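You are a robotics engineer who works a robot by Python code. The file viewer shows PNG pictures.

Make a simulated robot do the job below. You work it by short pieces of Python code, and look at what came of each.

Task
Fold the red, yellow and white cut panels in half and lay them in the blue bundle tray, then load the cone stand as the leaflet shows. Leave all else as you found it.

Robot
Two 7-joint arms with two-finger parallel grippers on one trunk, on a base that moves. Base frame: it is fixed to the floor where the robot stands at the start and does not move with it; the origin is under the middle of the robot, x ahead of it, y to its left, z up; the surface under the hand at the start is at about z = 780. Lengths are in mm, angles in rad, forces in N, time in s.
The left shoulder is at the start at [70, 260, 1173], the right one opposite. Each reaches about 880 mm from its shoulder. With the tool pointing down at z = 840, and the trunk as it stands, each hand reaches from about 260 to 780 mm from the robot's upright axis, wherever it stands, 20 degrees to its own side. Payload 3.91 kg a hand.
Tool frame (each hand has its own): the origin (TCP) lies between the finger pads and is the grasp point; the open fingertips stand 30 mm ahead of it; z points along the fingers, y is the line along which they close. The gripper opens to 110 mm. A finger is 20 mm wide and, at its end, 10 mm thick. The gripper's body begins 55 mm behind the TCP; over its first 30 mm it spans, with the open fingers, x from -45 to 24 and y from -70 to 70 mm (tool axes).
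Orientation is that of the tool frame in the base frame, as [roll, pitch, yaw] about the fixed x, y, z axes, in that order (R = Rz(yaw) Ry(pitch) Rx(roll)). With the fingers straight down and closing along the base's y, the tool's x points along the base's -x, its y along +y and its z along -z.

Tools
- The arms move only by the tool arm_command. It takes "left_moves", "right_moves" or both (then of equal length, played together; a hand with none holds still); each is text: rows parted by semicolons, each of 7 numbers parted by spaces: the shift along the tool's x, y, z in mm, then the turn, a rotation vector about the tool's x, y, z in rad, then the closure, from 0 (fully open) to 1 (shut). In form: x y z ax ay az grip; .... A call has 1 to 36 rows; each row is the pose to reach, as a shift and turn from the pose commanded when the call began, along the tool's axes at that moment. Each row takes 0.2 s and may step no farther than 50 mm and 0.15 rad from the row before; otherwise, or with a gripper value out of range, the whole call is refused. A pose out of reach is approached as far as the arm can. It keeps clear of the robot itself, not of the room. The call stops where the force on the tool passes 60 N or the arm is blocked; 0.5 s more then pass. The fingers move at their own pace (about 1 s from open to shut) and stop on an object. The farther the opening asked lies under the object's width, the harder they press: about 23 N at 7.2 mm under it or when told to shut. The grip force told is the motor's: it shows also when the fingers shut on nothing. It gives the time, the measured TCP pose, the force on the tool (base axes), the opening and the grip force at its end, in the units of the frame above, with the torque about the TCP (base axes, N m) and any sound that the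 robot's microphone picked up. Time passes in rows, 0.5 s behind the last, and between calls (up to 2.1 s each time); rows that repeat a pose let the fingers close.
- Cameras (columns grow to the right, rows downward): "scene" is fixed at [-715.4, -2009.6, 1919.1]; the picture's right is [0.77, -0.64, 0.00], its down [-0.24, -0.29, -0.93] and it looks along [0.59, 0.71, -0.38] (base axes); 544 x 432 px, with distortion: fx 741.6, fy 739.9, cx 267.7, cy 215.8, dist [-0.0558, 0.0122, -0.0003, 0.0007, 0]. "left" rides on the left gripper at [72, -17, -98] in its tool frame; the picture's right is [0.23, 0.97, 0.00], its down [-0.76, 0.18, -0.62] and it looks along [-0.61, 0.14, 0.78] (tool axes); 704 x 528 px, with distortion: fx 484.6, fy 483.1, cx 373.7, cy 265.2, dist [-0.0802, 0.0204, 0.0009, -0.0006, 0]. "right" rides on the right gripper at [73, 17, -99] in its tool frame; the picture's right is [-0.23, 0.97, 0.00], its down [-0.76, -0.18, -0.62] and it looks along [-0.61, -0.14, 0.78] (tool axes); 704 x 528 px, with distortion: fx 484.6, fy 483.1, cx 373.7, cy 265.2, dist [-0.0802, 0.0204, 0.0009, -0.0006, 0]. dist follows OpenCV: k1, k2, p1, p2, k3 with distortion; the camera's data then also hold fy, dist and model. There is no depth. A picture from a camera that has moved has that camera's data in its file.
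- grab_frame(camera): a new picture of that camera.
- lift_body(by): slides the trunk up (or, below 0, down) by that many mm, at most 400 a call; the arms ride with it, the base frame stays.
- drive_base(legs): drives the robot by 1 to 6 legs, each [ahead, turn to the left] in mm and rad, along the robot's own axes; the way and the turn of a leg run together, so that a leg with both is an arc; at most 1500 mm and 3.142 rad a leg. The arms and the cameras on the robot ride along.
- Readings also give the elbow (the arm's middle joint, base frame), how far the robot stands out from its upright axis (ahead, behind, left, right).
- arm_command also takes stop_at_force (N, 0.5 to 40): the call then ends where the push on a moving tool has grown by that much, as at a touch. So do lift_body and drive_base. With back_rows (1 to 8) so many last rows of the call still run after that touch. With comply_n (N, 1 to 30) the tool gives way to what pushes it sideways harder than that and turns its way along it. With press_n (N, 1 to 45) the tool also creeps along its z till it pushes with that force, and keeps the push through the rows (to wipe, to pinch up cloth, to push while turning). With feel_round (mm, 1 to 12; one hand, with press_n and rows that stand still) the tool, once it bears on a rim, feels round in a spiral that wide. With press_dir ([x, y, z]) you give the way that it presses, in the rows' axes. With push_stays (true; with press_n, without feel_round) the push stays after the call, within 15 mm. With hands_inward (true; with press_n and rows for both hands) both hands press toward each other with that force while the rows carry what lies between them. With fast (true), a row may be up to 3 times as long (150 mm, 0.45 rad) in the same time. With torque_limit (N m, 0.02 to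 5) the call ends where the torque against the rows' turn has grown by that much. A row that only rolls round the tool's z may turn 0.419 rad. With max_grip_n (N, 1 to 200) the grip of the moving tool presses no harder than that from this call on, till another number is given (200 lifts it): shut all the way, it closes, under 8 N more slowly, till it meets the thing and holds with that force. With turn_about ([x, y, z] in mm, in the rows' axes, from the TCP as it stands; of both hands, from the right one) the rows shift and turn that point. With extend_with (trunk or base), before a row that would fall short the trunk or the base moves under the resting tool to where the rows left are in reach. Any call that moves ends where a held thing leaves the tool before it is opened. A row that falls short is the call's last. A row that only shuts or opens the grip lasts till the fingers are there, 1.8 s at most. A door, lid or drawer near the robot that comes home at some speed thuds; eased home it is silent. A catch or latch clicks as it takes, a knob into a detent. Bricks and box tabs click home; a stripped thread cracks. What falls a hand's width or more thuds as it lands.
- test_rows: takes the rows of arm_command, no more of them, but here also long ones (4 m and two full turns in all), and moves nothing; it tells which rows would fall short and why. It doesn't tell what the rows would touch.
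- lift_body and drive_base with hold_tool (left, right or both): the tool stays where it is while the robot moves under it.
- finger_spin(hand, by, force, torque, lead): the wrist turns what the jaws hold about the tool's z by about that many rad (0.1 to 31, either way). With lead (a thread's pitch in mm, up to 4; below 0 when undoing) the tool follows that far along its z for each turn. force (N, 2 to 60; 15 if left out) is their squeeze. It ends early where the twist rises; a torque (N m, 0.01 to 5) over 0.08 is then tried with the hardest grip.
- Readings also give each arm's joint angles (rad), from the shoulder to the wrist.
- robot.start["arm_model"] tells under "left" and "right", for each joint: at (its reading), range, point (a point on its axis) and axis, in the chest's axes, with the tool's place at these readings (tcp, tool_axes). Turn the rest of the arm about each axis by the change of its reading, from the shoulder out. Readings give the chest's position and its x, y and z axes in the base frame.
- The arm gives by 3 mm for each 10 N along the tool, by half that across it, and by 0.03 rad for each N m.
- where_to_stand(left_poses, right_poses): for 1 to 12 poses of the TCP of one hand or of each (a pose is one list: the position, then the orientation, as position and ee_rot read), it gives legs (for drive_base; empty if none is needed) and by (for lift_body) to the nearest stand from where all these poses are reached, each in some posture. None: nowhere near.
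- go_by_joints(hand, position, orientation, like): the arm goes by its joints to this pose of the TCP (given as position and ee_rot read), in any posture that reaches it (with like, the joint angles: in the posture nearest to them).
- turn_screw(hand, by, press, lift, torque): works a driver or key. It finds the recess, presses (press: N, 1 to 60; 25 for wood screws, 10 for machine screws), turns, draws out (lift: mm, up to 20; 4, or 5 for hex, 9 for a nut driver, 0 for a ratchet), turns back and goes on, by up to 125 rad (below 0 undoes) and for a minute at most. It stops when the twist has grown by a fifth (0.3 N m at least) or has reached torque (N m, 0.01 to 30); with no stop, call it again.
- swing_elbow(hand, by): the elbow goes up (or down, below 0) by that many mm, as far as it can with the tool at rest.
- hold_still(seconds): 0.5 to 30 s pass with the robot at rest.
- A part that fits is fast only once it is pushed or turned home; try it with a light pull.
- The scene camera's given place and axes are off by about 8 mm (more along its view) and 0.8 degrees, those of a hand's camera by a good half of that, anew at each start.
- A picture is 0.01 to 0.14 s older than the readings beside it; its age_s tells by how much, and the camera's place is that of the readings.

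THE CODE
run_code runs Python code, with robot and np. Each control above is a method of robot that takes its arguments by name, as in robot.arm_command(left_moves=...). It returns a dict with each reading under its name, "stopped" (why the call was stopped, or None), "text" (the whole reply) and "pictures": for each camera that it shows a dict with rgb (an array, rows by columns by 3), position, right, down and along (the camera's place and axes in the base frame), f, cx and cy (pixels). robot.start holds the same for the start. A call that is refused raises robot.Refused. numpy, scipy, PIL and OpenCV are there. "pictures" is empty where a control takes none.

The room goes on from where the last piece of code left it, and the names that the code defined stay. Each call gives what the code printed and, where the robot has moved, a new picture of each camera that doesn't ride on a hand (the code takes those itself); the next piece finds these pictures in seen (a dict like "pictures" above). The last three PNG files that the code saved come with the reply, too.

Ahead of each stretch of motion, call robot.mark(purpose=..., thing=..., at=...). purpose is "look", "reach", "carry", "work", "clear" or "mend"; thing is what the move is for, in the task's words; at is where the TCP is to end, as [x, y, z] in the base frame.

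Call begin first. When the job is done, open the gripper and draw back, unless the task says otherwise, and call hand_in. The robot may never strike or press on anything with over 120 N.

Request:
begin()

```text
The code runs in /workdir/runs/start0.
time_s: 0.0
left_position: [453.2, 357.8, 992.4]
left_ee_rot: [-3.14, 0.0, 3.142]
left_contact_force: [0.0, 0.0, 0.0]
left_ft_torque: [0.0, 0.0, 0.0]
left_gripper_width: 109.9
left_gripper_force: 0.1
left_joint angles: [-0.808, 2.367, 0.7, 2.093, -1.07, 0.314, 2.733]
left_elbow: [292.0, 511.0, 1352.0]
right_position: [348.0, -528.9, 1013.6]
right_ee_rot: [-3.142, 0.0, 3.142]
right_contact_force: [0.0, 0.0, 0.0]
right_ft_torque: [0.0, 0.0, 0.0]
right_gripper_width: 109.9
right_gripper_force: 0.1
right_joint angles: [-0.136, 2.089, -0.01, 2.121, -1.154, 0.349, 2.229]
right_elbow: [126.0, -589.0, 1354.0]
trunk travel left (down, up): [-683.0, 257.0]
robot x, y, heading: [-2.9, -0.3, 0.0]
stands out: [500.0, 280.0, 590.0, 670.0]
chest position: [0.2, -0.1, 1172.9]
chest axes: [[1.0, 0.0, -0.0001], [0.0, 1.0, 0.0001], [0.0001, -0.0001, 1.0]]
at 0 s; pictures: scene
```

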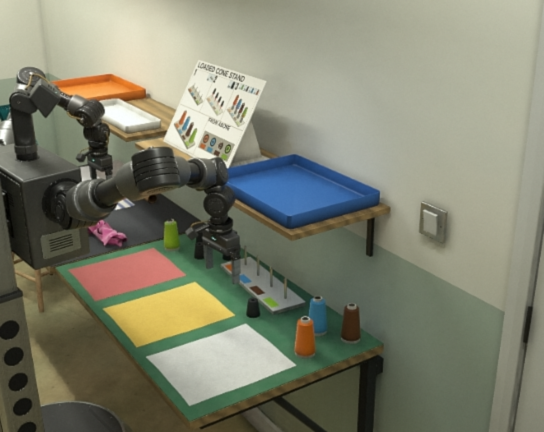

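```python
from PIL import Image
import cv2, json
print(robot.start.keys())
print(robot.start['arm_model'])
P={}
for c in ['scene','left','right']:
    r=robot.grab_frame(camera=c)
    p=r['pictures'][c]; P[c]=p
    print(c,{k:v for k,v in p.items() if k!='rgb'})
    im=Image.fromarray(p['rgb'])
    if c=='scene': im=im.resize((1632,1296),Image.LANCZOS)
    im.save(c+'0.png')
print(r['text'])
```

```text
dict_keys(['stopped', 'text', 'time_s', 'left_position', 'left_ee_rot', 'left_contact_force', 'left_ft_torque', 'left_gripper_width', 'left_gripper_force', 'left_joint angles', 'left_elbow', 'right_position', 'right_ee_rot', 'right_contact_force', 'right_ft_torque', 'right_gripper_width', 'right_gripper_force', 'right_joint angles', 'right_elbow', 'trunk travel left (down, up)', 'robot x, y, heading', 'stands out', 'chest position', 'chest axes', 'pictures', 'arm_model'])
{'left': {'at': [-0.80756, 2.36649, 0.7004, 2.09282, -1.07058, 0.31329, 2.73388], 'range': [[-1.15192, 2.96706], [-0.40143, 2.56563], [-2.56563, 2.56563], [0.03491, 2.51327], [-1.46608, 1.46608], [-2.00713, 2.00713], [-3.00197, 3.00197]], 'point': [[69.8, 187.9, 0.1], [69.8, 260.2, 0.1], [128.4, 339.7, 56.1], [291.7, 510.8, 179.5], [430.9, 348.9, 83.5], [452.9, 358.2, 9.7], [452.9, 358.1, -45.3]], 'axis': [[0.0, -1.0, 0.0001], [0.6913, -0.0001, -0.7225], [-0.5162, -0.6998, -0.4938], [0.059, 0.5462, -0.8356], [-0.8734, -0.3771, -0.3081], [-0.3959, 0.9183, -0.0016], [-0.0005, 0.0015, 1.0]], 'slides': [False, False, False, False, False, False, False], 'tcp': [453.0, 357.9, -180.3], 'tool_axes': [[-1.0, 0.0007, -0.0005], [0.0007, 1.0, -0.0015], [0.0005, -0.0015, -1.0]]}, 'right': {'at': [-0.13596, 2.08881, -0.01082, 2.12058, -1.15419, 0.34941, 2.22896], 'range': [[-1.15192, 2.96706], [-0.40143, 2.56563], [-2.56563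, 2.56563], [0.03491, 2.51327], [-1.46608, 1.46608], [-2.00713, 2.00713], [-3.00197, 3.00197]], 'point': [[69.8, -187.7, 0.1], [69.8, -260.1, 0.1], [77.5, -358.7, 55.8], [125.9, -589.0, 181.3], [331.4, -507.7, 103.8], [347.6, -528.8, 30.9], [347.7, -528.8, -24.1]], 'axis': [[0.0, -1.0, 0.0001], [-0.9908, 0.0, 0.1354], [0.067, -0.8688, 0.4907], [0.1284, 0.4952, 0.8592], [0.5742, -0.7435, 0.3427], [0.7914, 0.6113, 0.0004], [0.0006, -0.0001, -1.0]], 'slides': [False, False, False, False, False, False, False], 'tcp': [347.7, -528.8, -159.1], 'tool_axes': [[-1.0, 0.0004, -0.0006], [0.0004, 1.0, -0.0001], [0.0006, -0.0001, -1.0]]}}
scene {'position': array([ -715.4, -2009.6,  1919.1]), 'right': array([ 0.7703, -0.6377,  0.    ]), 'down': array([-0.2414, -0.2916, -0.9256]), 'along': array([ 0.5903,  0.7129, -0.3786]), 'f': 741.6, 'cx': 267.7, 'cy': 215.8, 'fy': 739.9, 'dist': array([-0.0558,  0.0122, -0.0003,  0.0007,  0.    ]), 'model': 'radial', 'age_s': 0.024}
left {'position': array([ 380.6,  341.5, 1089.4]), 'right': array([-0.2249,  0.9744, -0.0022]), 'down': array([0.7622, 0.1773, 0.6226]), 'along': array([ 0.6071,  0.1384, -0.7825]), 'f': 484.6, 'cx': 373.7, 'cy': 265.2, 'fy': 483.1, 'dist': array([-0.0802,  0.0204,  0.0009, -0.0006,  0.    ]), 'model': 'radial', 'age_s': 0.039}
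right {'position': array([ 274.2, -512.1, 1112.9]), 'right': array([ 0.2292,  0.9733, -0.0011]), 'down': array([ 0.7614, -0.1785,  0.6232]), 'along': array([ 0.6064, -0.1436, -0.7821]), 'f': 484.6, 'cx': 373.7, 'cy': 265.2, 'fy': 483.1, 'dist': array([-0.0802,  0.0204,  0.0009, -0.0006,  0.    ]), 'model': 'radial', 'age_s': 0.041}
taken
at 0 s; pictures: scene0.png, left0.png, right0.png
```

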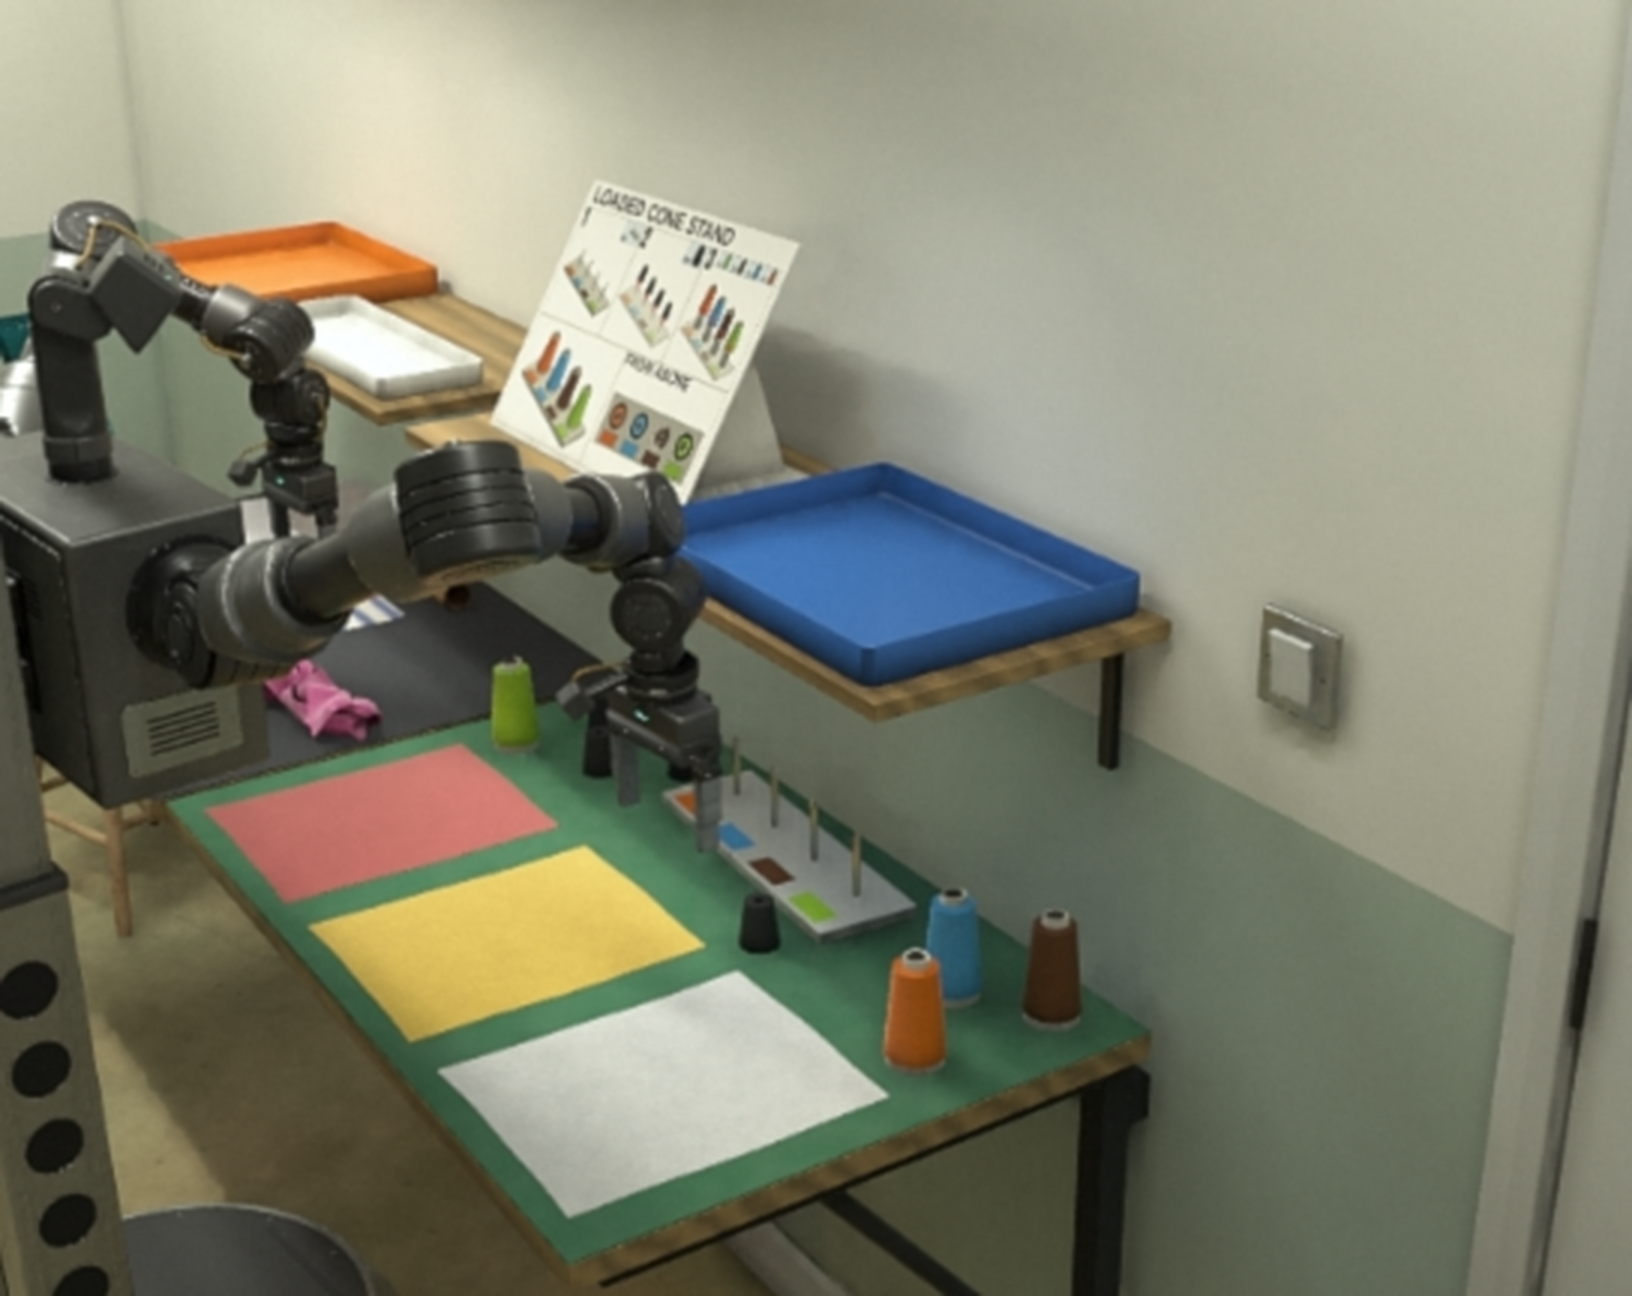

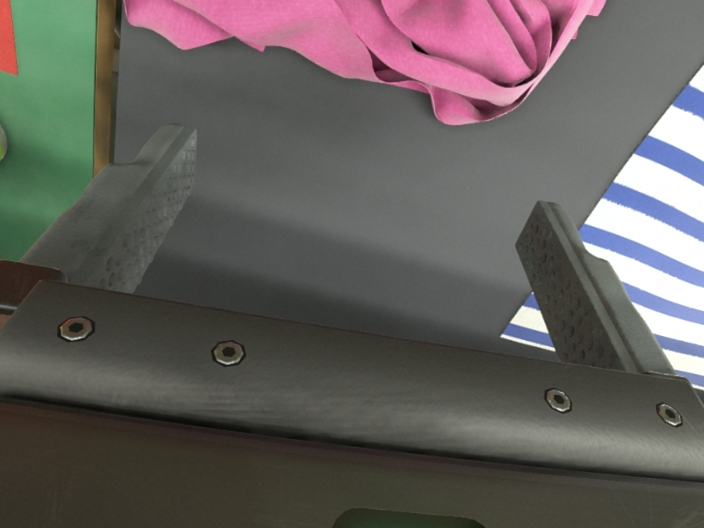

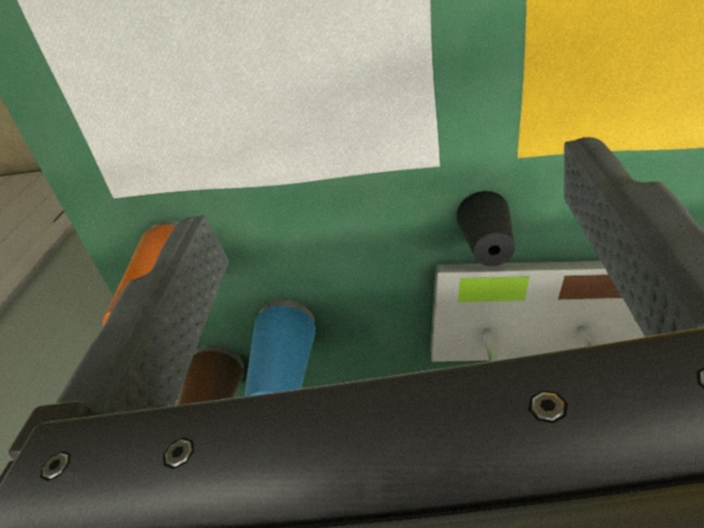

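```python
def avg(c,n=12):
    a=[];
    for i in range(n):
        p=robot.grab_frame(camera=c)['pictures'][c]; a.append(p['rgb'].astype(np.float32))
    q=dict(p); q['rgb']=np.clip(np.mean(a,0),0,255).astype(np.uint8); return q
S0=avg('scene',16)
def crop(p,x0,y0,x1,y1,k,name):
    im=Image.fromarray(p['rgb']).crop((x0,y0,x1,y1)).resize((int((x1-x0)*k),int((y1-y0)*k)),Image.BICUBIC); im.save(name)
crop(S0,155,50,275,175,10,'a.png')
crop(S0,150,200,390,370,6,'b.png')
def ray(p,u,v):
    K=np.array([[p['f'],0,p['cx']],[0,p['fy'],p['cy']],[0,0,1]])
    x,y=cv2.undistortPoints(np.array([[[u,v]]],np.float64),K,np.array(p['dist'],float)).ravel()
    d=x*np.array(p['right'])+y*np.array(p['down'])+np.array(p['along'])
    return np.array(p['position'],float),d/np.linalg.norm(d)
def onz(p,u,v,z):
    o,d=ray(p,u,v); return o+d*(z-o[2])/d[2]
def proj(p,X):
    X=np.atleast_2d(np.array(X,float))-np.array(p['position'])
    c=np.stack([X@p['right'],X@p['down'],X@p['along']],1)
    K=np.array([[p['f'],0,p['cx']],[0,p['fy'],p['cy']],[0,0,1]])
    return cv2.projectPoints(c,np.zeros(3),np.zeros(3),K,np.array(p['dist'],float))[0].reshape(-1,2)
def tri(obs):
    A=np.zeros((3,3));b=np.zeros(3);R=[]
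    for p,u,v in obs:
        o,d=ray(p,u,v);M=np.eye(3)-np.outer(d,d);A+=M;b+=M@o;R.append((o,M))
    X=np.linalg.solve(A,b);return X,[round(float(np.linalg.norm(M@(X-o))),1) for o,M in R]
np.set_printoptions(precision=1,suppress=True)
s=lambda u,v:((u+.5)/3-.5,(v+.5)/3-.5)
for n,pts in dict(red=[(205,808),(460,744),(557,824),(285,903)],yel=[(309,928),(585,846),(706,945),(411,1041)],wh=[(438,1072),(738,970),(888,1097),(569,1217)],table=[(165,801),(570,1262),(1150,1030)],stand=[(663,795),(820,937),(916,905)],cones=[(514,742),(915,1058),(953,995),(1052,1017),(759,943),(598,768),(682,773)]).items():
    print(n,[onz(S0,*s(*q),780) for q in pts])
R0=P['right']
for q in [(113,198),(440,166),(518,158),(437,266),(431,361),(484,213)]: print(q,onz(R0,*q,780))
print(tri([(S0,*s(738,970)),(R0,440,166)]),tri([(S0,*s(888,1097)),(R0,113,198)]),tri([(S0,*s(706,945)),(R0,518,158)]))
```

```text
red [array([216.4, 200.6, 780. ]), array([538. , 165.3, 780. ]), array([508.4, -92.1, 780. ]), array([181.3, -64.1, 780. ])]
yel [array([ 175.4, -128.6,  780. ]), array([ 502.1, -157.3,  780. ]), array([ 472.5, -418. ,  780. ]), array([ 146.4, -385.2,  780. ])]
wh [array([ 138.5, -447.5,  780. ]), array([ 466.9, -478.1,  780. ]), array([ 432.5, -742.5,  780. ]), array([ 108.9, -706.6,  780. ])]
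table [array([188.2, 247.4, 780. ]), array([  75.9, -756.7,  780. ]), array([ 700. , -817.6,  780. ])]
stand [array([ 645.7, -108.1,  780. ]), array([ 572.8, -479.5,  780. ]), array([ 694.4, -492.1,  780. ])]
cones [array([592.4, 128.1, 780. ]), array([ 494.9, -710.2,  780. ]), array([ 599.5, -650.3,  780. ]), array([ 645. , -741.1,  780. ]), array([ 516.8, -449.2,  780. ]), array([629.3,   0.8, 780. ]), array([698.5, -74.3, 780. ])]
(113, 198) [ 416.3 -762.3  780. ]
(440, 166) [ 449.9 -502.2  780. ]
(518, 158) [ 456.2 -443.6  780. ]
(437, 266) [ 545.9 -519.2  780. ]
(431, 361) [ 671.3 -544.2  780. ]
(484, 213) [ 499.8 -473.5  780. ]
(array([ 443.6, -503.7,  798.4]), [3.2, 3.2]) (array([ 415.7, -756.4,  791.3]), [4.1, 4.1]) (array([ 446.9, -448.7,  801.7]), [2.4, 2.4])
at 0 s; pictures: a.png, b.png
```

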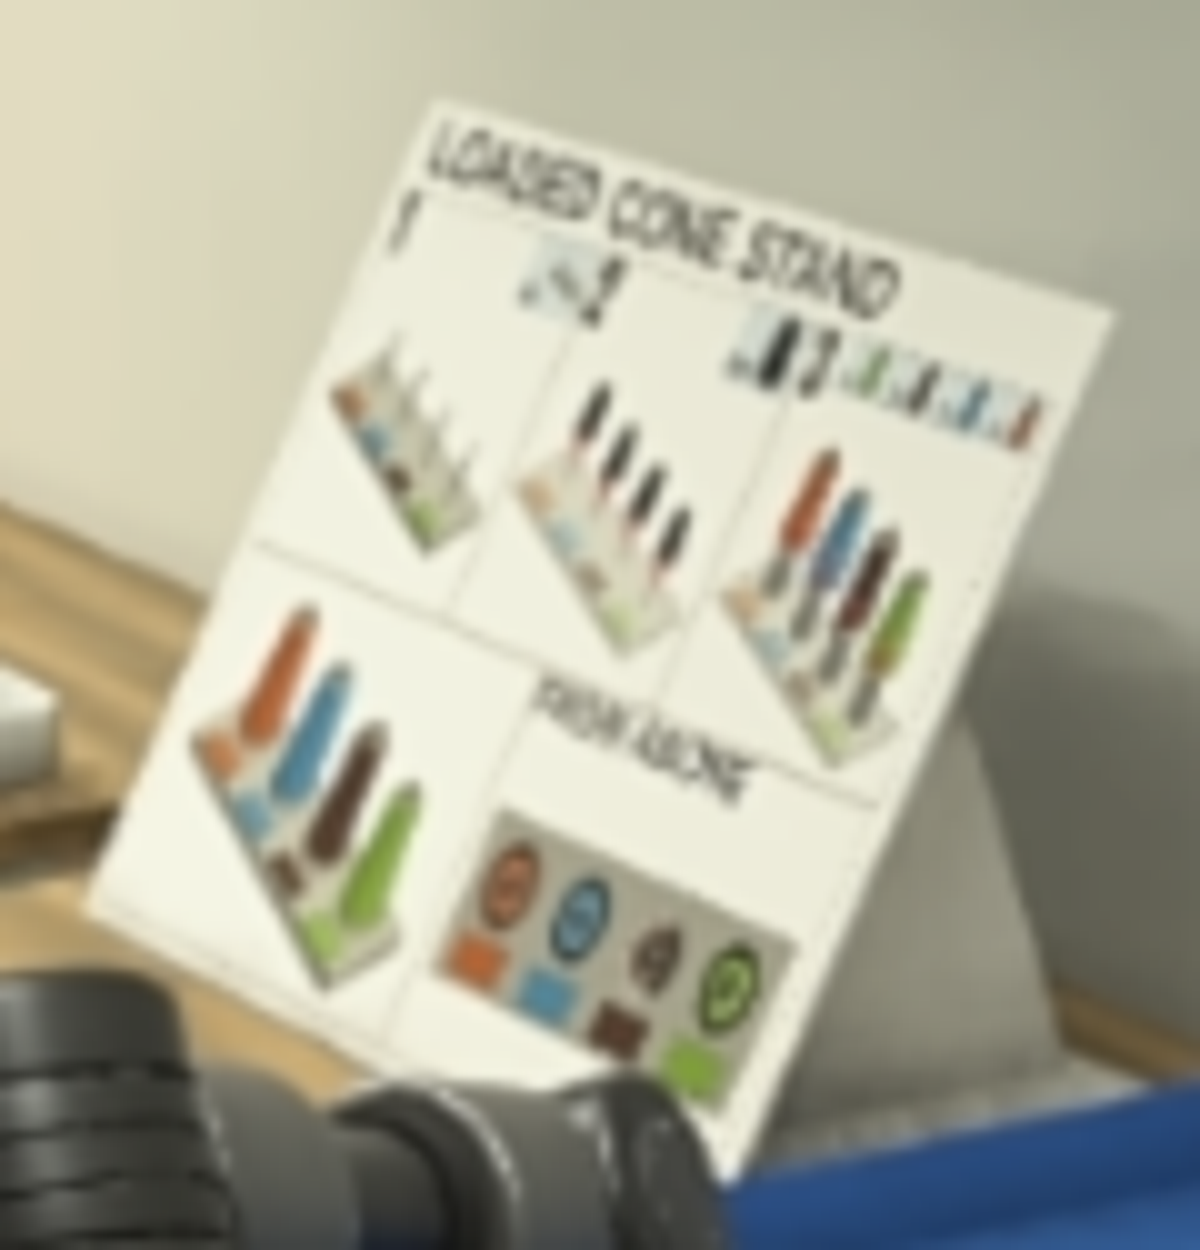

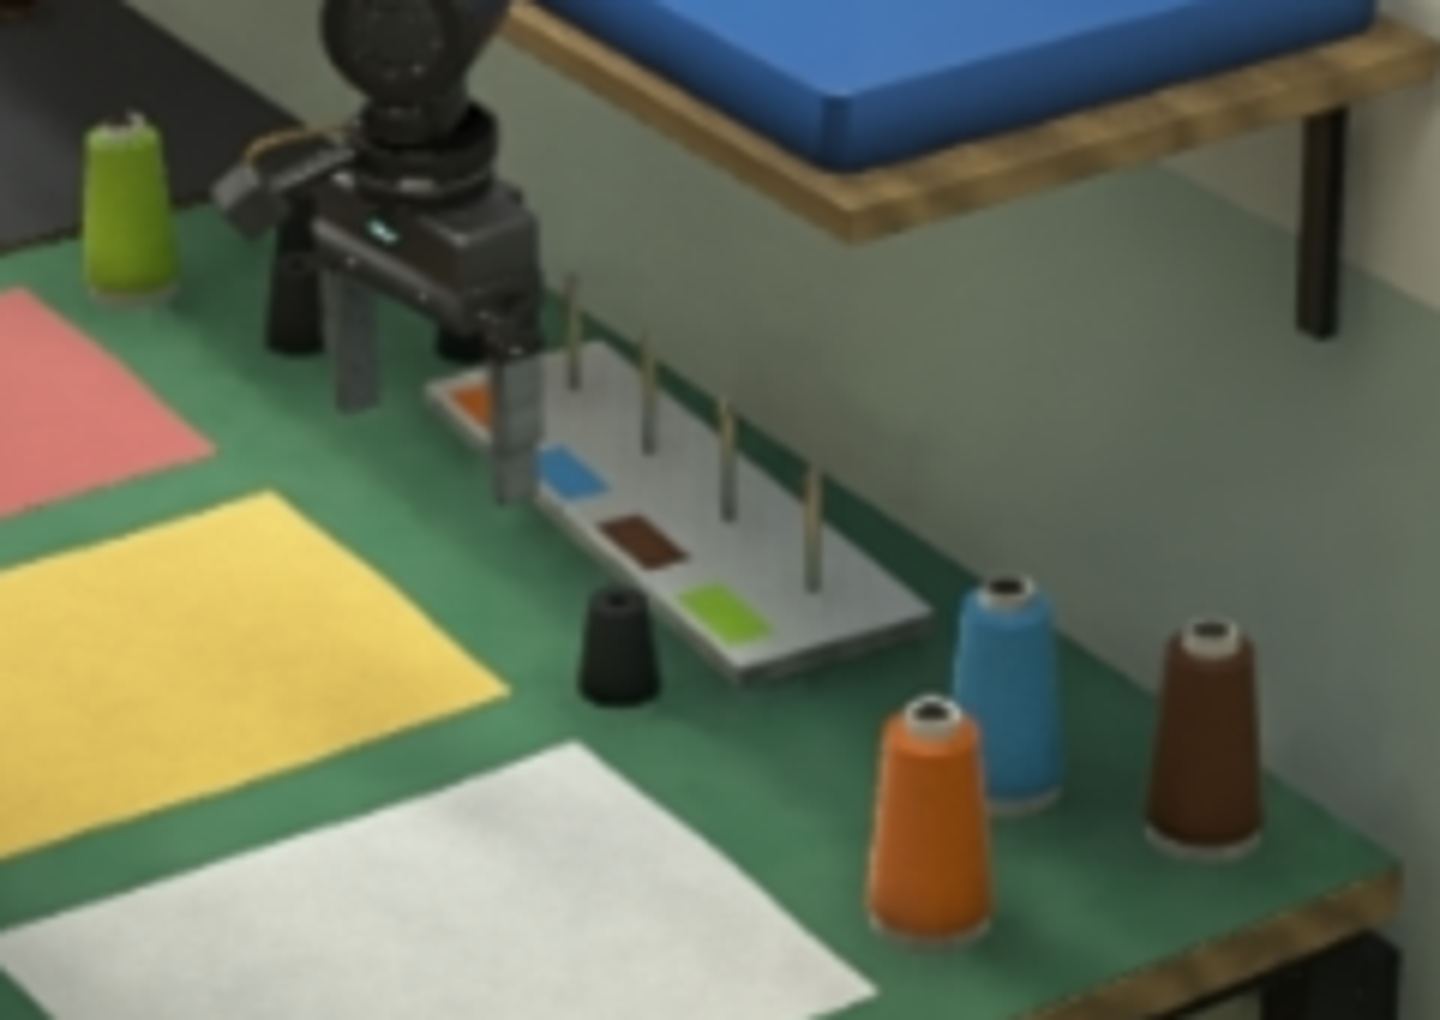

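```python
from scipy.spatial.transform import Rotation as Rot
from scipy.optimize import least_squares
L0=avg('left',6);R0=avg('right',6)
print(onz(L0,17,75,780), onz(L0,97,170,780),onz(L0,98,0,780))
def mk(p,x):
    q=dict(p);R=Rot.from_rotvec(x[3:6]).as_matrix()
    q['position']=p['position']+x[:3]
    for k in['right','down','along']: q[k]=R@p[k]
    return q
corr=[(onz(R0,113,198,781),s(888,1097)),(onz(R0,440,166,781),s(738,970)),(onz(R0,518,158,781),s(706,945)),(onz(L0,17,75,781),s(460,744)),
 (np.array([348,-528.9-60,983.6]),s(709,850)),(np.array([348,-528.9+60,983.6]),s(629,803))]
def res(x):
    q=mk(S0,x)
    return np.concatenate([(proj(q,X)[0]-uv) for X,uv in corr]+[x[:3]/8*.7,x[3:]/0.014*.7])
o=least_squares(res,np.zeros(6),x_scale=[1,1,1,.001,.001,.001]);print(o.x[:3],np.degrees(o.x[3:]),res(o.x));SX=o.x
S=mk(S0,SX)
for n,pts in dict(red=[(205,808),(460,744),(557,824),(285,903)],yel=[(309,928),(585,846),(706,945),(411,1041)],wh=[(438,1072),(738,970),(888,1097),(569,1217)],table=[(165,801),(570,1262),(1150,1030)],stand=[(663,795),(820,937),(916,905)],cones=[(514,742),(915,1058),(953,995),(1052,1017),(759,943),(598,768),(682,773)]).items():
    print(n,[onz(S,*s(*q),780) for q in pts])
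for z in [1100,1130,1160,1190,1220]:
    print(z,'shelf',[onz(S,*s(*q),z) for q in [(1170,622),(875,705),(407,430)]],'tray rim',[onz(S,*s(*q),z+40) for q in [(868,648),(1138,574),(883,463)]])
crop(S0,200,130,410,270,7,'a.png')
```

```text
[519.  136.3 780. ] [579.8 181.4 780. ] [462.6 193.8 780. ]
[-2.9 -3.7 -5.1] [-0.2  0.1  0. ] [-0.1 -0.1  0.3  0.1  0.7  0.1 -0.4 -0.6 -0.6  0.1  0.1  0.4 -0.3 -0.3
 -0.4 -0.2  0.1  0. ]
red [array([200.4, 168.4, 780. ]), array([518. , 132.9, 780. ]), array([ 489.6, -120.2,  780. ]), array([166.5, -91.9, 780. ])]
yel [array([ 160.8, -155.3,  780. ]), array([ 483.7, -184.3,  780. ]), array([ 455.4, -441. ,  780. ]), array([ 132.8, -408.1,  780. ])]
wh [array([ 125.2, -469.5,  780. ]), array([ 450. , -500.2,  780. ]), array([ 416.9, -761.1,  780. ]), array([  96.6, -725.1,  780. ])]
table [array([172.6, 214.4, 780. ]), array([  64. , -774.6,  780. ]), array([ 681.8, -835.5,  780. ])]
stand [array([ 625.2, -136.2,  780. ]), array([ 554.7, -501.8,  780. ]), array([ 674.9, -514.4,  780. ])]
cones [array([571.8,  96.2, 780. ]), array([ 478.5, -729.2,  780. ]), array([ 581.8, -670.3,  780. ]), array([ 627. , -759.9,  780. ]), array([ 499.2, -471.8,  780. ]), array([608.7, -29. , 780. ]), array([ 677.2, -103.1,  780. ])]
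1100 shelf [array([ 862. , -672.1, 1100. ]), array([ 502.9, -639. , 1100. ]), array([ 613.8,  381.6, 1100. ])] tray rim [array([ 522.9, -605.8, 1140. ]), array([ 857.1, -630.9, 1140. ]), array([ 901.9, -197.9, 1140. ])]
1130 shelf [array([ 803.7, -721.5, 1130. ]), array([ 457.9, -689.6, 1130. ]), array([ 564.7,  293.4, 1130. ])] tray rim [array([ 474.8, -660.3, 1170. ]), array([ 796. , -684.4, 1170. ]), array([ 839.1, -268.2, 1170. ])]
1160 shelf [array([ 745.5, -770.9, 1160. ]), array([ 412.9, -740.3, 1160. ]), array([ 515.6,  205.1, 1160. ])] tray rim [array([ 426.7, -714.9, 1200. ]), array([ 735., -738., 1200.]), array([ 776.3, -338.6, 1200. ])]
1190 shelf [array([ 687.2, -820.4, 1190. ]), array([ 367.9, -790.9, 1190. ]), array([ 466.5,  116.9, 1190. ])] tray rim [array([ 378.6, -769.4, 1230. ]), array([ 673.9, -791.6, 1230. ]), array([ 713.5, -409. , 1230. ])]
1220 shelf [array([ 629. , -869.8, 1220. ]), array([ 322.9, -841.6, 1220. ]), array([ 417.4,   28.6, 1220. ])] tray rim [array([ 330.5, -824. , 1260. ]), array([ 612.9, -845.2, 1260. ]), array([ 650.7, -479.3, 1260. ])]
at 0 s; pictures: a.png
```

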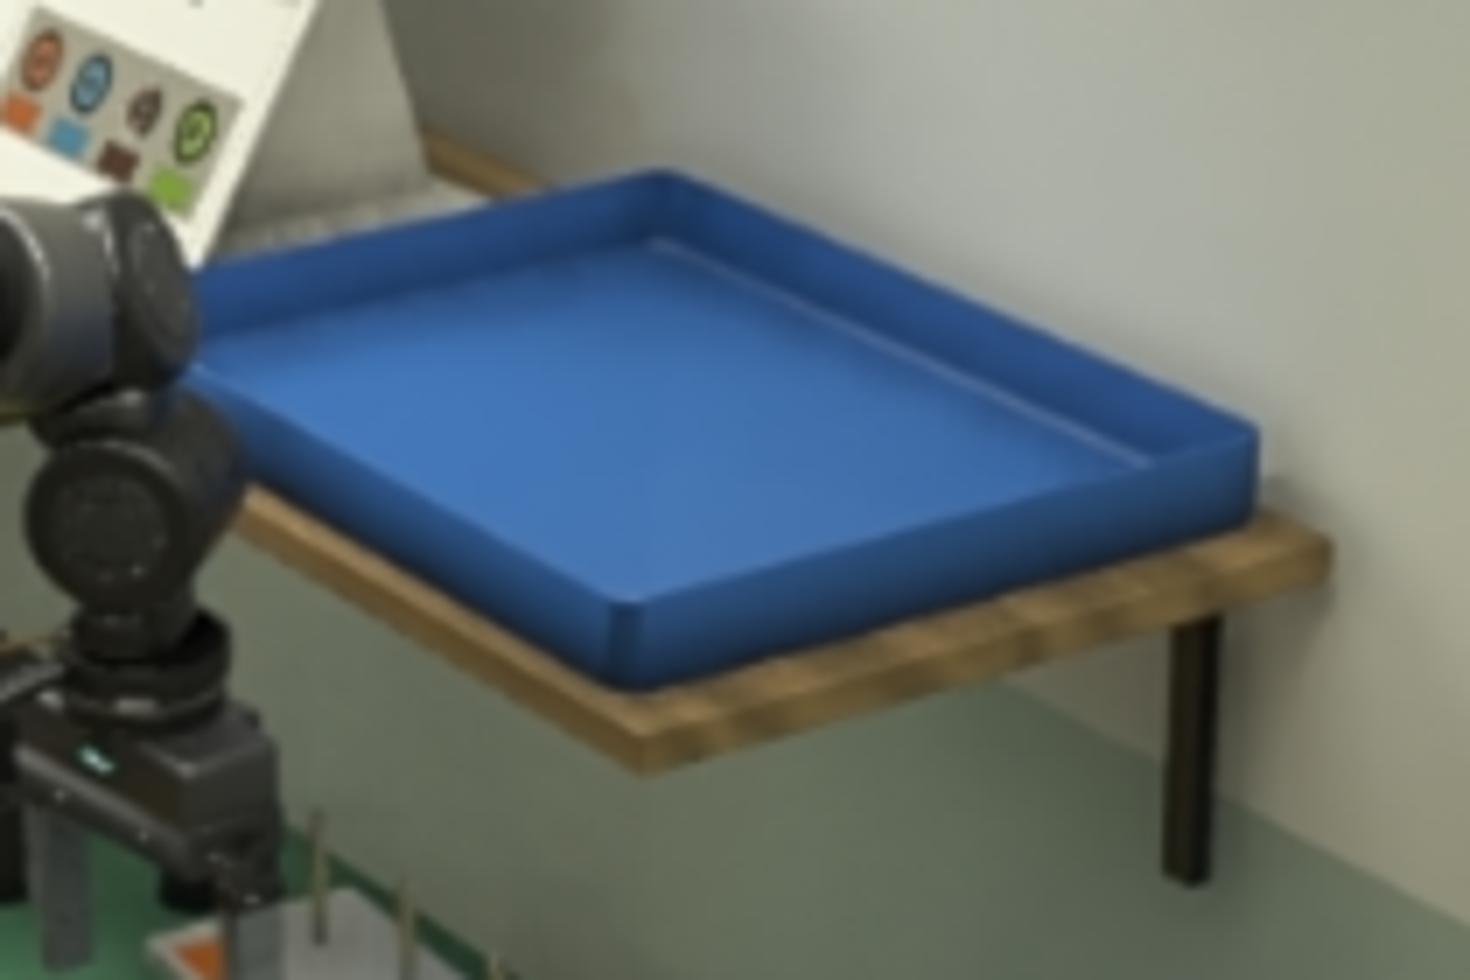

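```python
TH=np.radians(-6.2); U=np.array([np.cos(TH),np.sin(TH),0]); V=np.array([-np.sin(TH),np.cos(TH),0]); Z=np.array([0,0,1.])
def W(u,v,z): return u*U+v*V+z*Z
def T(X): X=np.array(X,float); return np.stack([X@U,X@V,X@Z],-1)
ST=dict(robot.start)
def upd(r):
    global ST
    for k,v in r.items():
        if k not in('pictures',): ST[k]=v
    return r
def pose(h): return np.array(ST[h+'_position'],float),Rot.from_euler('xyz',ST[h+'_ee_rot'])
GR={'left':0.,'right':0.}
def g_of(w): return float(np.clip(1-w/110,0,1))
def RM(x,z):
    z=np.array(z,float);z/=np.linalg.norm(z);x=np.array(x,float);x=x-z*(x@z);x/=np.linalg.norm(x)
    return Rot.from_matrix(np.stack([x,np.cross(z,x),z],1))
from scipy.spatial.transform import Slerp
from scipy.ndimage import gaussian_filter1d
def plan(ways,step=40,astep=0.12,ease=True,smooth=0.0,n=None):
    """ways: {hand:[(pos,Rot,grip),...]} same count; returns {hand:[(pos,Rot,grip)]} on a common clock"""
    hs=list(ways); full={h:[(*pose(h),GR[h])]+list(ways[h]) for h in hs}
    m=len(full[hs[0]]); seg=[]
    for i in range(m-1):
        seg.append(max(1e-3,max(max(np.linalg.norm(full[h][i+1][0]-full[h][i][0])/step,(full[h][i][1].inv()*full[h][i+1][1]).magnitude()/astep) for h in hs)))
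    t=np.r_[0,np.cumsum(seg)]; L=t[-1]
    N=n or int(np.ceil(L+(1.5 if ease else 0)))
    if ease and N>=3:
        w=np.ones(N); w[0]=w[-1]=0.45
        if N>=6: w[1]=w[-2]=0.85
    else: w=np.ones(N)
    ts=np.minimum(np.cumsum(w)/w.sum()*L,L)
    out={}
    for h in hs:
        Pp=np.array([f[0] for f in full[h]]); sl=Slerp(t,Rot.concatenate([f[1] for f in full[h]])); G=[f[2] for f in full[h]]
        rows=[]
        for x in ts:
            k=min(smooth,x,L-x); xs=x+np.linspace(-k,k,9)
            p=np.array([np.interp(xs,t,Pp[:,j]).mean() for j in range(3)])
            rows.append((p,sl(x),float(np.interp(x,t,G))))
        out[h]=rows
    return out
def txt(h,rows):
    p0,R0_=pose(h); o=[]
    for p,R,g in rows:
        d=R0_.inv().apply(p-p0); a=(R0_.inv()*R).as_rotvec()
        o.append('%.2f %.2f %.2f %.4f %.4f %.4f %.3f'%(*d,*a,g))
    return '; '.join(o)
def test(pl):
    r=robot.test_rows(**{h+'_moves':txt(h,pl[h]) for h in pl}); print(r['text']); return r
def brief(r=None):
    if r is not None and r.get('stopped'): print('STOPPED',r['stopped'])
    for h in['left','right']:
        print(h,'uvz',T(ST[h+'_position']),'F',ST[h+'_contact_force'],'w',ST[h+'_gripper_width'],'gf',ST[h+'_gripper_force'],'elb',T(ST[h+'_elbow']),'q',np.round(ST[h+'_joint angles'],2).tolist())
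    print('t',ST['time_s'],'base',ST['robot x, y, heading'],'chest',ST['chest position'])
    if r is not None:
        for l in r['text'].split('\n'):
            if ':' not in l or l.split(':')[0] not in robot.start: print('  >',l)
def run(pl,**kw):
    r=upd(robot.arm_command(**{h+'_moves':txt(h,pl[h]) for h in pl},**kw))
    for h in pl: GR[h]=pl[h][-1][2]
    return r
def shot(c,name=None,n=3):
    p=avg(c,n)
    if name: Image.fromarray(p['rgb']).save(name)
    return p
AM=robot.start['arm_model']
def fk(h,q):
    m=AM[h]; R=np.eye(3); t=np.zeros(3); pts=[]
    for i in range(7):
        p=np.array(m['point'][i]); a=np.array(m['axis'][i]); a=a/np.linalg.norm(a)
        pts.append(R@p+t)
        Ri=Rot.from_rotvec(a*(q[i]-m['at'][i])).as_matrix()
        t=R@(p-Ri@p)+t; R=R@Ri
    pts.append(R@np.array(m['tcp'])+t)
    return np.array(pts),R@np.array(m['tool_axes']).T
def links(h):
    pts,_=fk(h,ST[h+'_joint angles']); return np.array(ST['chest position'])+pts@np.array(ST['chest axes'])
for h in['left','right']:
    l=links(h);print(T(l),np.linalg.norm(np.diff(l,axis=0),axis=1))
def corners(p,pts,z=781): return np.array([onz(p,*q,z) for q in pts])
red=corners(S,[s(*q) for q in [(205,808),(460,744),(557,824),(285,903)]]); print(T(red))
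print('leaflet',[T(onz(S,*s(*q),1175)) for q in [(491,421),(683,503)]])
RL=RM(V,-Z); RR=RM(-V,-Z)
c=T(red).mean(0); print(c)
pl=plan({'left':[(W(c[0],c[1]+115,930),RL,g_of(60))],'right':[(W(c[0],c[1]-115,930),RR,g_of(60))]})
print(len(pl['left'])); r=test(pl); print(r.keys())
```

```text
[[  49.3  194.3 1173. ]
 [  41.5  266.1 1173. ]
 [  91.2  351.5 1229. ]
 [ 235.2  539.1 1352.4]
 [ 391.   393.2 1256.2]
 [ 411.8  404.8 1182.4]
 [ 411.7  404.7 1127.4]
 [ 411.7  404.5  992.4]] [ 72.3 113.5 266.8 234.1  77.6  55.  135. ]
[[  89.9 -179.1 1173. ]
 [  97.7 -251.1 1173. ]
 [ 116.  -348.3 1228.7]
 [ 189.  -572.  1354.2]
 [ 384.5 -468.8 1276.8]
 [ 402.9 -488.  1203.9]
 [ 403.1 -488.  1148.9]
 [ 403.2 -488.  1013.9]] [ 72.4 113.5 266.7 234.2  77.6  55.  135. ]
[[180.5 187.  781. ]
 [499.7 186.  781. ]
 [498.9 -68.4 781. ]
 [174.9 -75.1 781. ]]
leaflet [array([ 567.1,  192.3, 1175. ]), array([ 602.2, -186.6, 1175. ])]
[338.5  57.4 781. ]
16
left hand would fall short: row 10, 11, 12, 13, 14, 15, 16 (row 10: joint 1, 2 at its end (1 is at the shoulder); short by 3.0 mm and 0.017 rad; another posture of the arm reaches the last pose; with extend_with the robot looks for a place from which the rows are in reach)
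right hand would fall short: row 8, 9, 10, 11, 12, 13, 14, 15, 16 (row 8: joint 2, 4 at its end (1 is at the shoulder); short by 28.0 mm and 0.087 rad; another posture of the arm reaches the last pose; with extend_with the robot looks for a place from which the rows are in reach)
dict_keys(['stopped', 'text', 'left hand would fall short', 'right hand would fall short', 'pictures'])
at 0 s; pictures: scene
```

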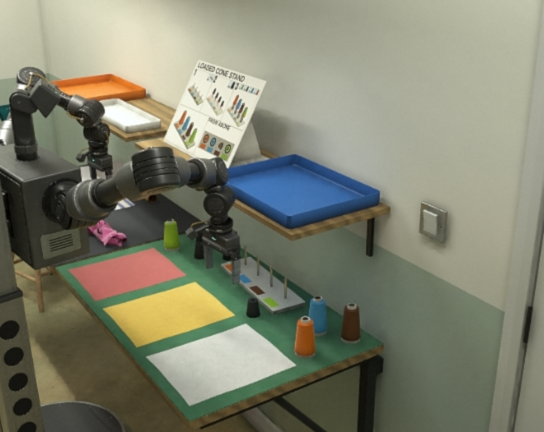

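```python
def fkj(h,q):
    m=AM[h]; R=np.eye(3); t=np.zeros(3); pts=[];ax=[]
    for i in range(7):
        p=np.array(m['point'][i]); a=np.array(m['axis'][i]); a=a/np.linalg.norm(a)
        pts.append(R@p+t); ax.append(R@a)
        Ri=cv2.Rodrigues(a*(q[i]-m['at'][i]))[0]
        t=R@(p-Ri@p)+t; R=R@Ri
    tcp=R@np.array(m['tcp'])+t; pts=np.array(pts); ax=np.array(ax)
    J=np.vstack([np.cross(ax,tcp-pts).T/300,ax.T])
    return np.vstack([pts,tcp]),R@np.array(m['tool_axes']).T,J
LIM={h:np.array(AM[h]['range']) for h in AM}
def ik(h,p,Rm,q0,it=60,k0=0.15):
    q=np.array(q0,float); lo,hi=LIM[h].T
    for i in range(it):
        pts,R,J=fkj(h,q)
        e=np.r_[(p-pts[-1])/300,cv2.Rodrigues(Rm@R.T)[0].ravel()]
        Jp=J.T@np.linalg.inv(J@J.T+1e-4*np.eye(6))
        g=np.exp(-(q-lo)/0.25)-np.exp(-(hi-q)/0.25)
        dq=Jp@e+(np.eye(7)-Jp@J)@g*(k0 if i<it-8 else 0)
        dq*=min(1,0.3/np.abs(dq).max()) if np.abs(dq).max()>0 else 1
        q=np.clip(q+dq,lo,hi)
    pts,R,J=fkj(h,q); err=np.linalg.norm(p-pts[-1])+300*np.linalg.norm(cv2.Rodrigues(Rm@R.T)[0])
    return q,err,np.minimum(q-lo,hi-q).min(),pts
def ikw(h,X,R,base,zc,q0=None,**kw):
    Rb=Rot.from_euler('z',base[2]); o=np.array([base[0],base[1],zc])
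    q,err,mg,pts=ik(h,Rb.inv().apply(X-o),(Rb.inv()*R).as_matrix(),ST[h+'_joint angles'] if q0 is None else q0,**kw)
    return q,err,mg,T(Rb.apply(pts)+o)
np.set_printoptions(precision=2,suppress=True,linewidth=200)
for zc in[1173,1250,1330,1400]:
  for z in [810,930]:
    for h,dv,R in[('left',108,RL),('right',-108,RR)]:
        q,e,mg,pts=ikw(h,W(338,57+dv,z),R,(0,0,0),zc); print(zc,z,h,q,round(e,1),round(mg,2),pts[3].round(),pts[4].round())
print('high')
def tilt(h,a):
    z=-Z*np.cos(a)+U*np.sin(a); return RM(V if h=='left' else -V,z)
for u,z,a in[(340,1400,0),(340,1400,.5),(400,1400,.8),(450,1400,.5),(550,1400,.5),(700,1380,.5),(700,1380,0),(600,1220,.5)]:
    for h,dv in[('left',108),('right',-108)]:
        q,e,mg,pts=ikw(h,W(u,dv,z),tilt(h,a),(0,0,TH),1420); print(u,z,a,h,q,round(e,1),round(mg,2),pts[3].round(),pts[4].round())
```

```text
1173 810 left [-1.15  2.57  0.9   2.37 -0.93 -0.33  1.9 ] 299.6 0.0 [ 329.  484. 1290.] [ 359.  286. 1168.]
1173 810 right [-1.15  2.57  0.96  2.44 -0.98 -0.38  2.33] 374.1 0.0 [ 425. -401. 1292.] [ 395. -198. 1179.]
1173 930 left [-1.15  2.57  1.23  2.44 -1.16  0.03  2.  ] 172.3 0.0 [ 329.  480. 1299.] [ 337.  257. 1229.]
1173 930 right [-1.15  2.57  1.28  2.49 -1.15 -0.    2.41] 246.7 0.0 [ 424. -398. 1301.] [ 371. -179. 1236.]
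1250 810 left [-1.15  2.57  0.76  2.3  -0.8  -0.5   1.81] 402.3 0.0 [ 329.  487. 1363.] [ 371.  307. 1219.]
1250 810 right [-1.15  2.57  0.82  2.38 -0.88 -0.58  2.25] 474.6 0.0 [ 426. -404. 1365.] [ 409. -213. 1230.]
1250 930 left [-1.15  2.57  1.    2.4  -1.01 -0.21  1.94] 248.2 0.0 [ 329.  483. 1370.] [ 352.  275. 1264.]
1250 930 right [-1.15  2.57  1.07  2.46 -1.04 -0.26  2.36] 323.4 0.0 [ 425. -400. 1371.] [ 386. -190. 1274.]
1330 810 left [-1.15  2.57  0.64  2.24 -0.66 -0.64  1.72] 519.1 0.0 [ 328.  489. 1441.] [ 380.  327. 1280.]
1330 810 right [-1.15  2.57  0.7   2.33 -0.76 -0.75  2.17] 588.7 0.0 [ 426. -406. 1442.] [ 421. -228. 1290.]
1330 930 left [-1.15  2.57  0.83  2.34 -0.87 -0.41  1.86] 347.5 0.0 [ 329.  486. 1445.] [ 365.  297. 1312.]
1330 930 right [-1.15  2.57  0.89  2.41 -0.93 -0.48  2.29] 421.0 0.0 [ 426. -402. 1447.] [ 402. -205. 1323.]
1400 810 left [-1.15  2.57  0.57  2.19 -0.54 -0.76  1.64] 627.2 0.0 [ 328.  491. 1509.] [ 386.  343. 1337.]
1400 810 right [-1.15  2.57  0.62  2.29 -0.66 -0.89  2.09] 695.4 0.0 [ 425. -408. 1510.] [ 429. -240. 1346.]
1400 930 left [-1.15  2.57  0.71  2.28 -0.74 -0.55  1.78] 445.1 0.0 [ 329.  488. 1512.] [ 375.  315. 1361.]
1400 930 right [-1.15  2.57  0.77  2.36 -0.83 -0.65  2.22] 516.4 0.0 [ 426. -404. 1514.] [ 413. -219. 1372.]
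high
340 1400 0 left [-0.69  2.57  1.45  2.28 -1.11  0.74  2.05] 114.3 0.0 [ 286.  441. 1675.] [ 304.  208. 1660.]
340 1400 0 right [-0.69  2.57  1.45  2.28 -1.11  0.74  2.05] 114.1 0.0 [ 286. -440. 1675.] [ 304. -207. 1660.]
340 1400 0.5 left [-0.51  2.57  1.5   2.51 -1.14  0.34  2.38] 187.1 0.0 [ 235.  440. 1711.] [ 219.  213. 1657.]
340 1400 0.5 right [-0.51  2.57  1.5   2.51 -1.14  0.34  2.38] 186.8 0.0 [ 235. -440. 1711.] [ 219. -213. 1657.]
400 1400 0.8 left [-0.58  2.57  1.42  2.51 -1.36 -0.02  2.49] 283.9 0.0 [ 257.  441. 1697.] [ 247.  214. 1638.]
400 1400 0.8 right [-0.58  2.57  1.42  2.51 -1.36 -0.02  2.49] 283.6 0.0 [ 257. -440. 1697.] [ 247. -214. 1638.]
450 1400 0.5 left [-0.76  2.57  1.43  2.28 -1.33  0.19  1.99] 162.0 0.0 [ 302.  441. 1660.] [ 322.  208. 1640.]
450 1400 0.5 right [-0.76  2.57  1.43  2.28 -1.33  0.19  1.99] 161.9 0.0 [ 302. -440. 1660.] [ 322. -208. 1640.]
550 1400 0.5 left [-0.9   2.57  1.37  1.93 -1.37  0.11  1.63] 190.5 0.0 [ 334.  441. 1624.] [ 424.  225. 1638.]
550 1400 0.5 right [-0.89  2.57  1.37  1.93 -1.37  0.11  1.63] 190.4 0.0 [ 334. -441. 1624.] [ 424. -225. 1638.]
700 1380 0.5 left [-1.08  2.57  1.3   1.37 -1.3   0.05  1.19] 313.9 0.0 [ 368.  441. 1571.] [ 554.  304. 1605.]
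700 1380 0.5 right [-1.08  2.57  1.3   1.37 -1.3   0.05  1.19] 314.0 0.0 [ 368. -441. 1571.] [ 554. -303. 1605.]
700 1380 0 left [-0.99  2.57  0.82  1.08 -1.16  0.87  1.08] 464.1 0.0 [ 357.  447. 1583.] [ 587.  405. 1580.]
700 1380 0 right [-0.99  2.57  0.82  1.08 -1.15  0.87  1.09] 464.1 0.0 [ 357. -447. 1584.] [ 587. -405. 1580.]
600 1220 0.5 left [-1.15  2.57  1.2   1.88 -1.2  -0.28  1.59] 242.8 0.0 [ 379.  442. 1545.] [ 489.  240. 1503.]
600 1220 0.5 right [-1.15  2.57  1.2   1.88 -1.2  -0.28  1.59] 242.7 0.0 [ 379. -442. 1545.] [ 489. -240. 1503.]
at 0 s; pictures: none, as the robot has not moved
```

```python
import time
def ikb(h,p,Rm,q0,mg=0.03,reg=0.0):
    lo,hi=LIM[h].T; lo=lo+mg; hi=hi-mg; q0=np.clip(q0,lo+1e-4,hi-1e-4)
    c={}
    def f(q):
        pts,R,J=fkj(h,q); c['J']=J
        return np.r_[(pts[-1]-p)/300,cv2.Rodrigues(R@Rm.T)[0].ravel(),reg*(q-q0)]
    def jac(q):
        return np.vstack([fkj(h,q)[2],reg*np.eye(7)])
    o=least_squares(f,q0,jac,bounds=(lo,hi),max_nfev=60,xtol=1e-5,ftol=1e-6,gtol=1e-6)
    return o.x,300*np.linalg.norm(o.fun[:6]),fkj(h,o.x)[0]
rng=np.random.default_rng(0)
def sols(h,X,R,base,zc,n=14):
    Rb=Rot.from_euler('z',base[2]); o=np.array([base[0],base[1],zc]); out=[]
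    for i in range(n):
        q,e,pts=ikb(h,Rb.inv().apply(X-o),(Rb.inv()*R).as_matrix(),rng.uniform(*LIM[h].T))
        if e<1: out.append((q,np.minimum(q-LIM[h][:,0],LIM[h][:,1]-q).min(),T(Rb.apply(pts)+o)))
    return sorted(out,key=lambda a:a[2][3][2])
def show(tag,ss,k=4):
    print(tag,len(ss))
    if not ss: return
    idx=sorted(set(np.linspace(0,len(ss)-1,k).round().astype(int)))
    for i in idx: q,mg,p=ss[i]; print('    ',q,round(mg,2),'elb',p[3].round(),'j5',p[4].round())
t0=time.time()
for zc in[1050,1173,1300]:
    for h,dv,R in[('left',108,RL),('right',-108,RR)]:
        show((zc,h),sols(h,W(338,57+dv,810),R,(0,0,0),zc))
for u,z,a in[(340,1400,0),(400,1400,.8),(550,1400,.5),(700,1380,.5),(600,1220,.5)]:
    show((u,z,a),sols('left',W(u,108,z),tilt('left',a),(0,0,TH),1420))
print(time.time()-t0)
```

```text
(1050, 'left') 1
     [ 1.74  0.31 -1.66  2.41 -1.43  0.08  1.99] 0.04 elb [ 395.  391. 1108.] j5 [ 333.  167. 1077.]
(1050, 'right') 2
     [ 1.85  0.14 -1.79  2.4  -1.25  0.06  2.35] 0.11 elb [ 464. -236. 1149.] j5 [ 335.  -54. 1077.]
     [ 2.14  0.02 -2.16  2.4  -0.78  0.03  2.32] 0.12 elb [ 421. -197. 1241.] j5 [ 336.  -53. 1078.]
(1173, 'left') 5
     [ 1.43  0.3  -1.81  2.24 -1.44 -0.28  1.83] 0.03 elb [ 396.  388. 1113.] j5 [ 359.  160. 1075.]
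     [ 1.43  0.3  -1.81  2.24 -1.43 -0.28  1.83] 0.03 elb [ 396.  387. 1114.] j5 [ 359.  160. 1075.]
     [ 1.46  0.29 -1.85  2.24 -1.39 -0.28  1.83] 0.07 elb [ 398.  385. 1123.] j5 [ 358.  160. 1075.]
     [ 1.54  0.26 -1.96  2.24 -1.27 -0.27  1.83] 0.2 elb [ 404.  377. 1149.] j5 [ 358.  160. 1075.]
(1173, 'right') 5
     [ 1.43  0.15 -1.83  2.24 -1.44 -0.28  2.19] 0.03 elb [ 472. -238. 1113.] j5 [ 355.  -38. 1075.]
     [ 1.44  0.15 -1.83  2.24 -1.43 -0.28  2.19] 0.04 elb [ 472. -237. 1114.] j5 [ 355.  -38. 1075.]
     [ 1.58  0.1  -2.02  2.24 -1.21 -0.27  2.2 ] 0.26 elb [ 476. -219. 1162.] j5 [ 354.  -39. 1075.]
     [ 1.64  0.06 -2.11  2.24 -1.1  -0.26  2.21] 0.27 elb [ 474. -207. 1185.] j5 [ 354.  -39. 1075.]
(1300, 'left') 5
     [-0.06 -0.03 -0.36  1.98 -0.13 -1.93 -1.19] 0.08 elb [ 49. 246. 921.] j5 [270. 192. 973.]
     [ 1.03  0.34 -1.7   1.9  -1.43 -0.58  1.44] 0.03 elb [ 342.  397. 1109.] j5 [ 380.  171. 1065.]
     [ 1.13  0.32 -1.85  1.91 -1.31 -0.54  1.47] 0.16 elb [ 359.  392. 1134.] j5 [ 377.  169. 1067.]
     [ 1.26  0.27 -2.06  1.93 -1.13 -0.48  1.52] 0.34 elb [ 381.  377. 1172.] j5 [ 374.  167. 1069.]
(1300, 'right') 7
     [-0.05  0.02 -0.58  1.98 -0.02 -1.93 -0.87] 0.08 elb [ 106. -242.  921.] j5 [282. -98. 973.]
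     [-0.11 -0.12 -0.34  1.97 -0.43 -1.94 -0.73] 0.07 elb [  80. -196.  925.] j5 [ 290. -105.  972.]
     [ 1.05  0.21 -1.78  1.9  -1.43 -0.58  1.81] 0.03 elb [ 425. -267. 1108.] j5 [ 379.  -41. 1065.]
     [ 1.06  0.21 -1.8   1.9  -1.42 -0.58  1.81] 0.05 elb [ 427. -265. 1111.] j5 [ 379.  -41. 1065.]
(340, 1400, 0) 4
     [ 2.31  0.35 -1.49  2.26 -1.33  0.73  2.03] 0.14 elb [ 339.  360. 1669.] j5 [ 293.  131. 1648.]
     [ 2.32  0.35 -1.51  2.26 -1.31  0.74  2.03] 0.16 elb [ 336.  360. 1671.] j5 [ 293.  131. 1648.]
     [ 2.38  0.35 -1.6   2.26 -1.22  0.74  2.03] 0.24 elb [ 322.  361. 1685.] j5 [ 293.  131. 1647.]
     [ 2.4   0.35 -1.62  2.26 -1.2   0.74  2.04] 0.26 elb [ 319.  360. 1689.] j5 [ 293.  131. 1647.]
(400, 1400, 0.8) 0
(550, 1400, 0.5) 2
     [ 2.21  0.29 -1.71  1.85 -1.43  0.1   1.56] 0.03 elb [ 371.  338. 1639.] j5 [ 415.  108. 1631.]
     [ 2.22  0.29 -1.73  1.86 -1.42  0.1   1.57] 0.04 elb [ 369.  337. 1641.] j5 [ 415.  108. 1631.]
(700, 1380, 0.5) 6
     [ 1.98  0.13 -1.68  1.08 -1.43 -0.02  0.95] 0.04 elb [ 418.  279. 1570.] j5 [ 573.  109. 1615.]
     [ 1.99  0.13 -1.69  1.08 -1.42 -0.01  0.96] 0.04 elb [ 418.  279. 1571.] j5 [ 573.  109. 1615.]
     [ 1.99  0.13 -1.7   1.09 -1.41 -0.    0.96] 0.05 elb [ 417.  279. 1572.] j5 [ 572.  108. 1615.]
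     [ 2.05  0.12 -1.84  1.13 -1.31  0.1   1.02] 0.15 elb [ 410.  277. 1589.] j5 [ 566.  104. 1611.]
(600, 1220, 0.5) 5
     [ 1.73  0.29 -1.67  1.74 -1.44 -0.35  1.45] 0.03 elb [ 437.  337. 1476.] j5 [ 497.  111. 1463.]
     [ 1.73  0.29 -1.67  1.74 -1.43 -0.35  1.45] 0.04 elb [ 437.  337. 1478.] j5 [ 497.  111. 1463.]
     [ 1.8   0.28 -1.78  1.76 -1.34 -0.31  1.47] 0.12 elb [ 434.  334. 1498.] j5 [ 494.  110. 1463.]
     [ 2.14  0.09 -2.37  1.82 -0.79 -0.11  1.66] 0.2 elb [ 401.  272. 1605.] j5 [ 479.  107. 1458.]
1.4290659427642822
at 0 s; pictures: none, as the robot has not moved
```

```python
crop(S0,170,340,420,432,6,'a.png'); crop(R0,0,100,180,400,4,'b.png'); crop(S0,0,40,190,330,5,'c.png')
for q in [(65,212),(0,305),(45,170),(0,175),(68,218),(0,320)]: print(q,T(onz(R0,*q,0)),T(onz(R0,*q,80)))
for q in [(730,1240),(790,1296),(790,1225),(850,1290),(122,935)]: print(q,T(onz(S,*s(*q),0)),T(onz(S,*s(*q),80)))
for z in [1130,1160,1190]:
    print(z,'shelf',[T(onz(S,*s(*q),z)).round() for q in [(1170,622),(875,705),(407,430)]],'shelf2',[T(onz(S,*s(*q),z)).round() for q in [(379,410)]])
```

```text
(65, 212) [  914.29 -1417.57     0.  ] [  872.13 -1350.13    80.  ]
(0, 305) [ 1223.55 -1831.51     0.  ] [ 1159.17 -1734.33    80.  ]
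(45, 170) [  784.24 -1405.17     0.  ] [  751.44 -1338.63    80.  ]
(0, 175) [  780.03 -1538.22     0.  ] [  747.53 -1462.11    80.  ]
(68, 218) [  934.18 -1419.11     0.  ] [  890.6  -1351.57    80.  ]
(0, 320) [ 1288.74 -1875.44     0.  ] [ 1219.67 -1775.09    80.  ]
(730, 1240) [796.91  64.32   0.  ] [742.84 -25.26  80.  ]
(790, 1296) [800.74 -80.73   0.  ] [ 746.51 -164.26   80.  ]
(790, 1225) [884.06  47.14   0.  ] [826.35 -41.73  80.  ]
(850, 1290) [ 874.15 -114.21    0.  ] [ 816.85 -196.33   80.  ]
(122, 935) [ 358.21 1351.61    0.  ] [ 322.48 1208.21   80.  ]
1130 shelf [array([ 877., -630., 1130.]), array([ 530., -636., 1130.]), array([ 530.,  353., 1130.])] shelf2 [array([ 536.,  452., 1130.])]
1160 shelf [array([ 824., -686., 1160.]), array([ 490., -691., 1160.]), array([ 490.,  260., 1160.])] shelf2 [array([ 496.,  355., 1160.])]
1190 shelf [array([ 772., -741., 1190.]), array([ 451., -747., 1190.]), array([ 451.,  167., 1190.])] shelf2 [array([ 457.,  259., 1190.])]
at 0 s; pictures: a.png, b.png, c.png
```

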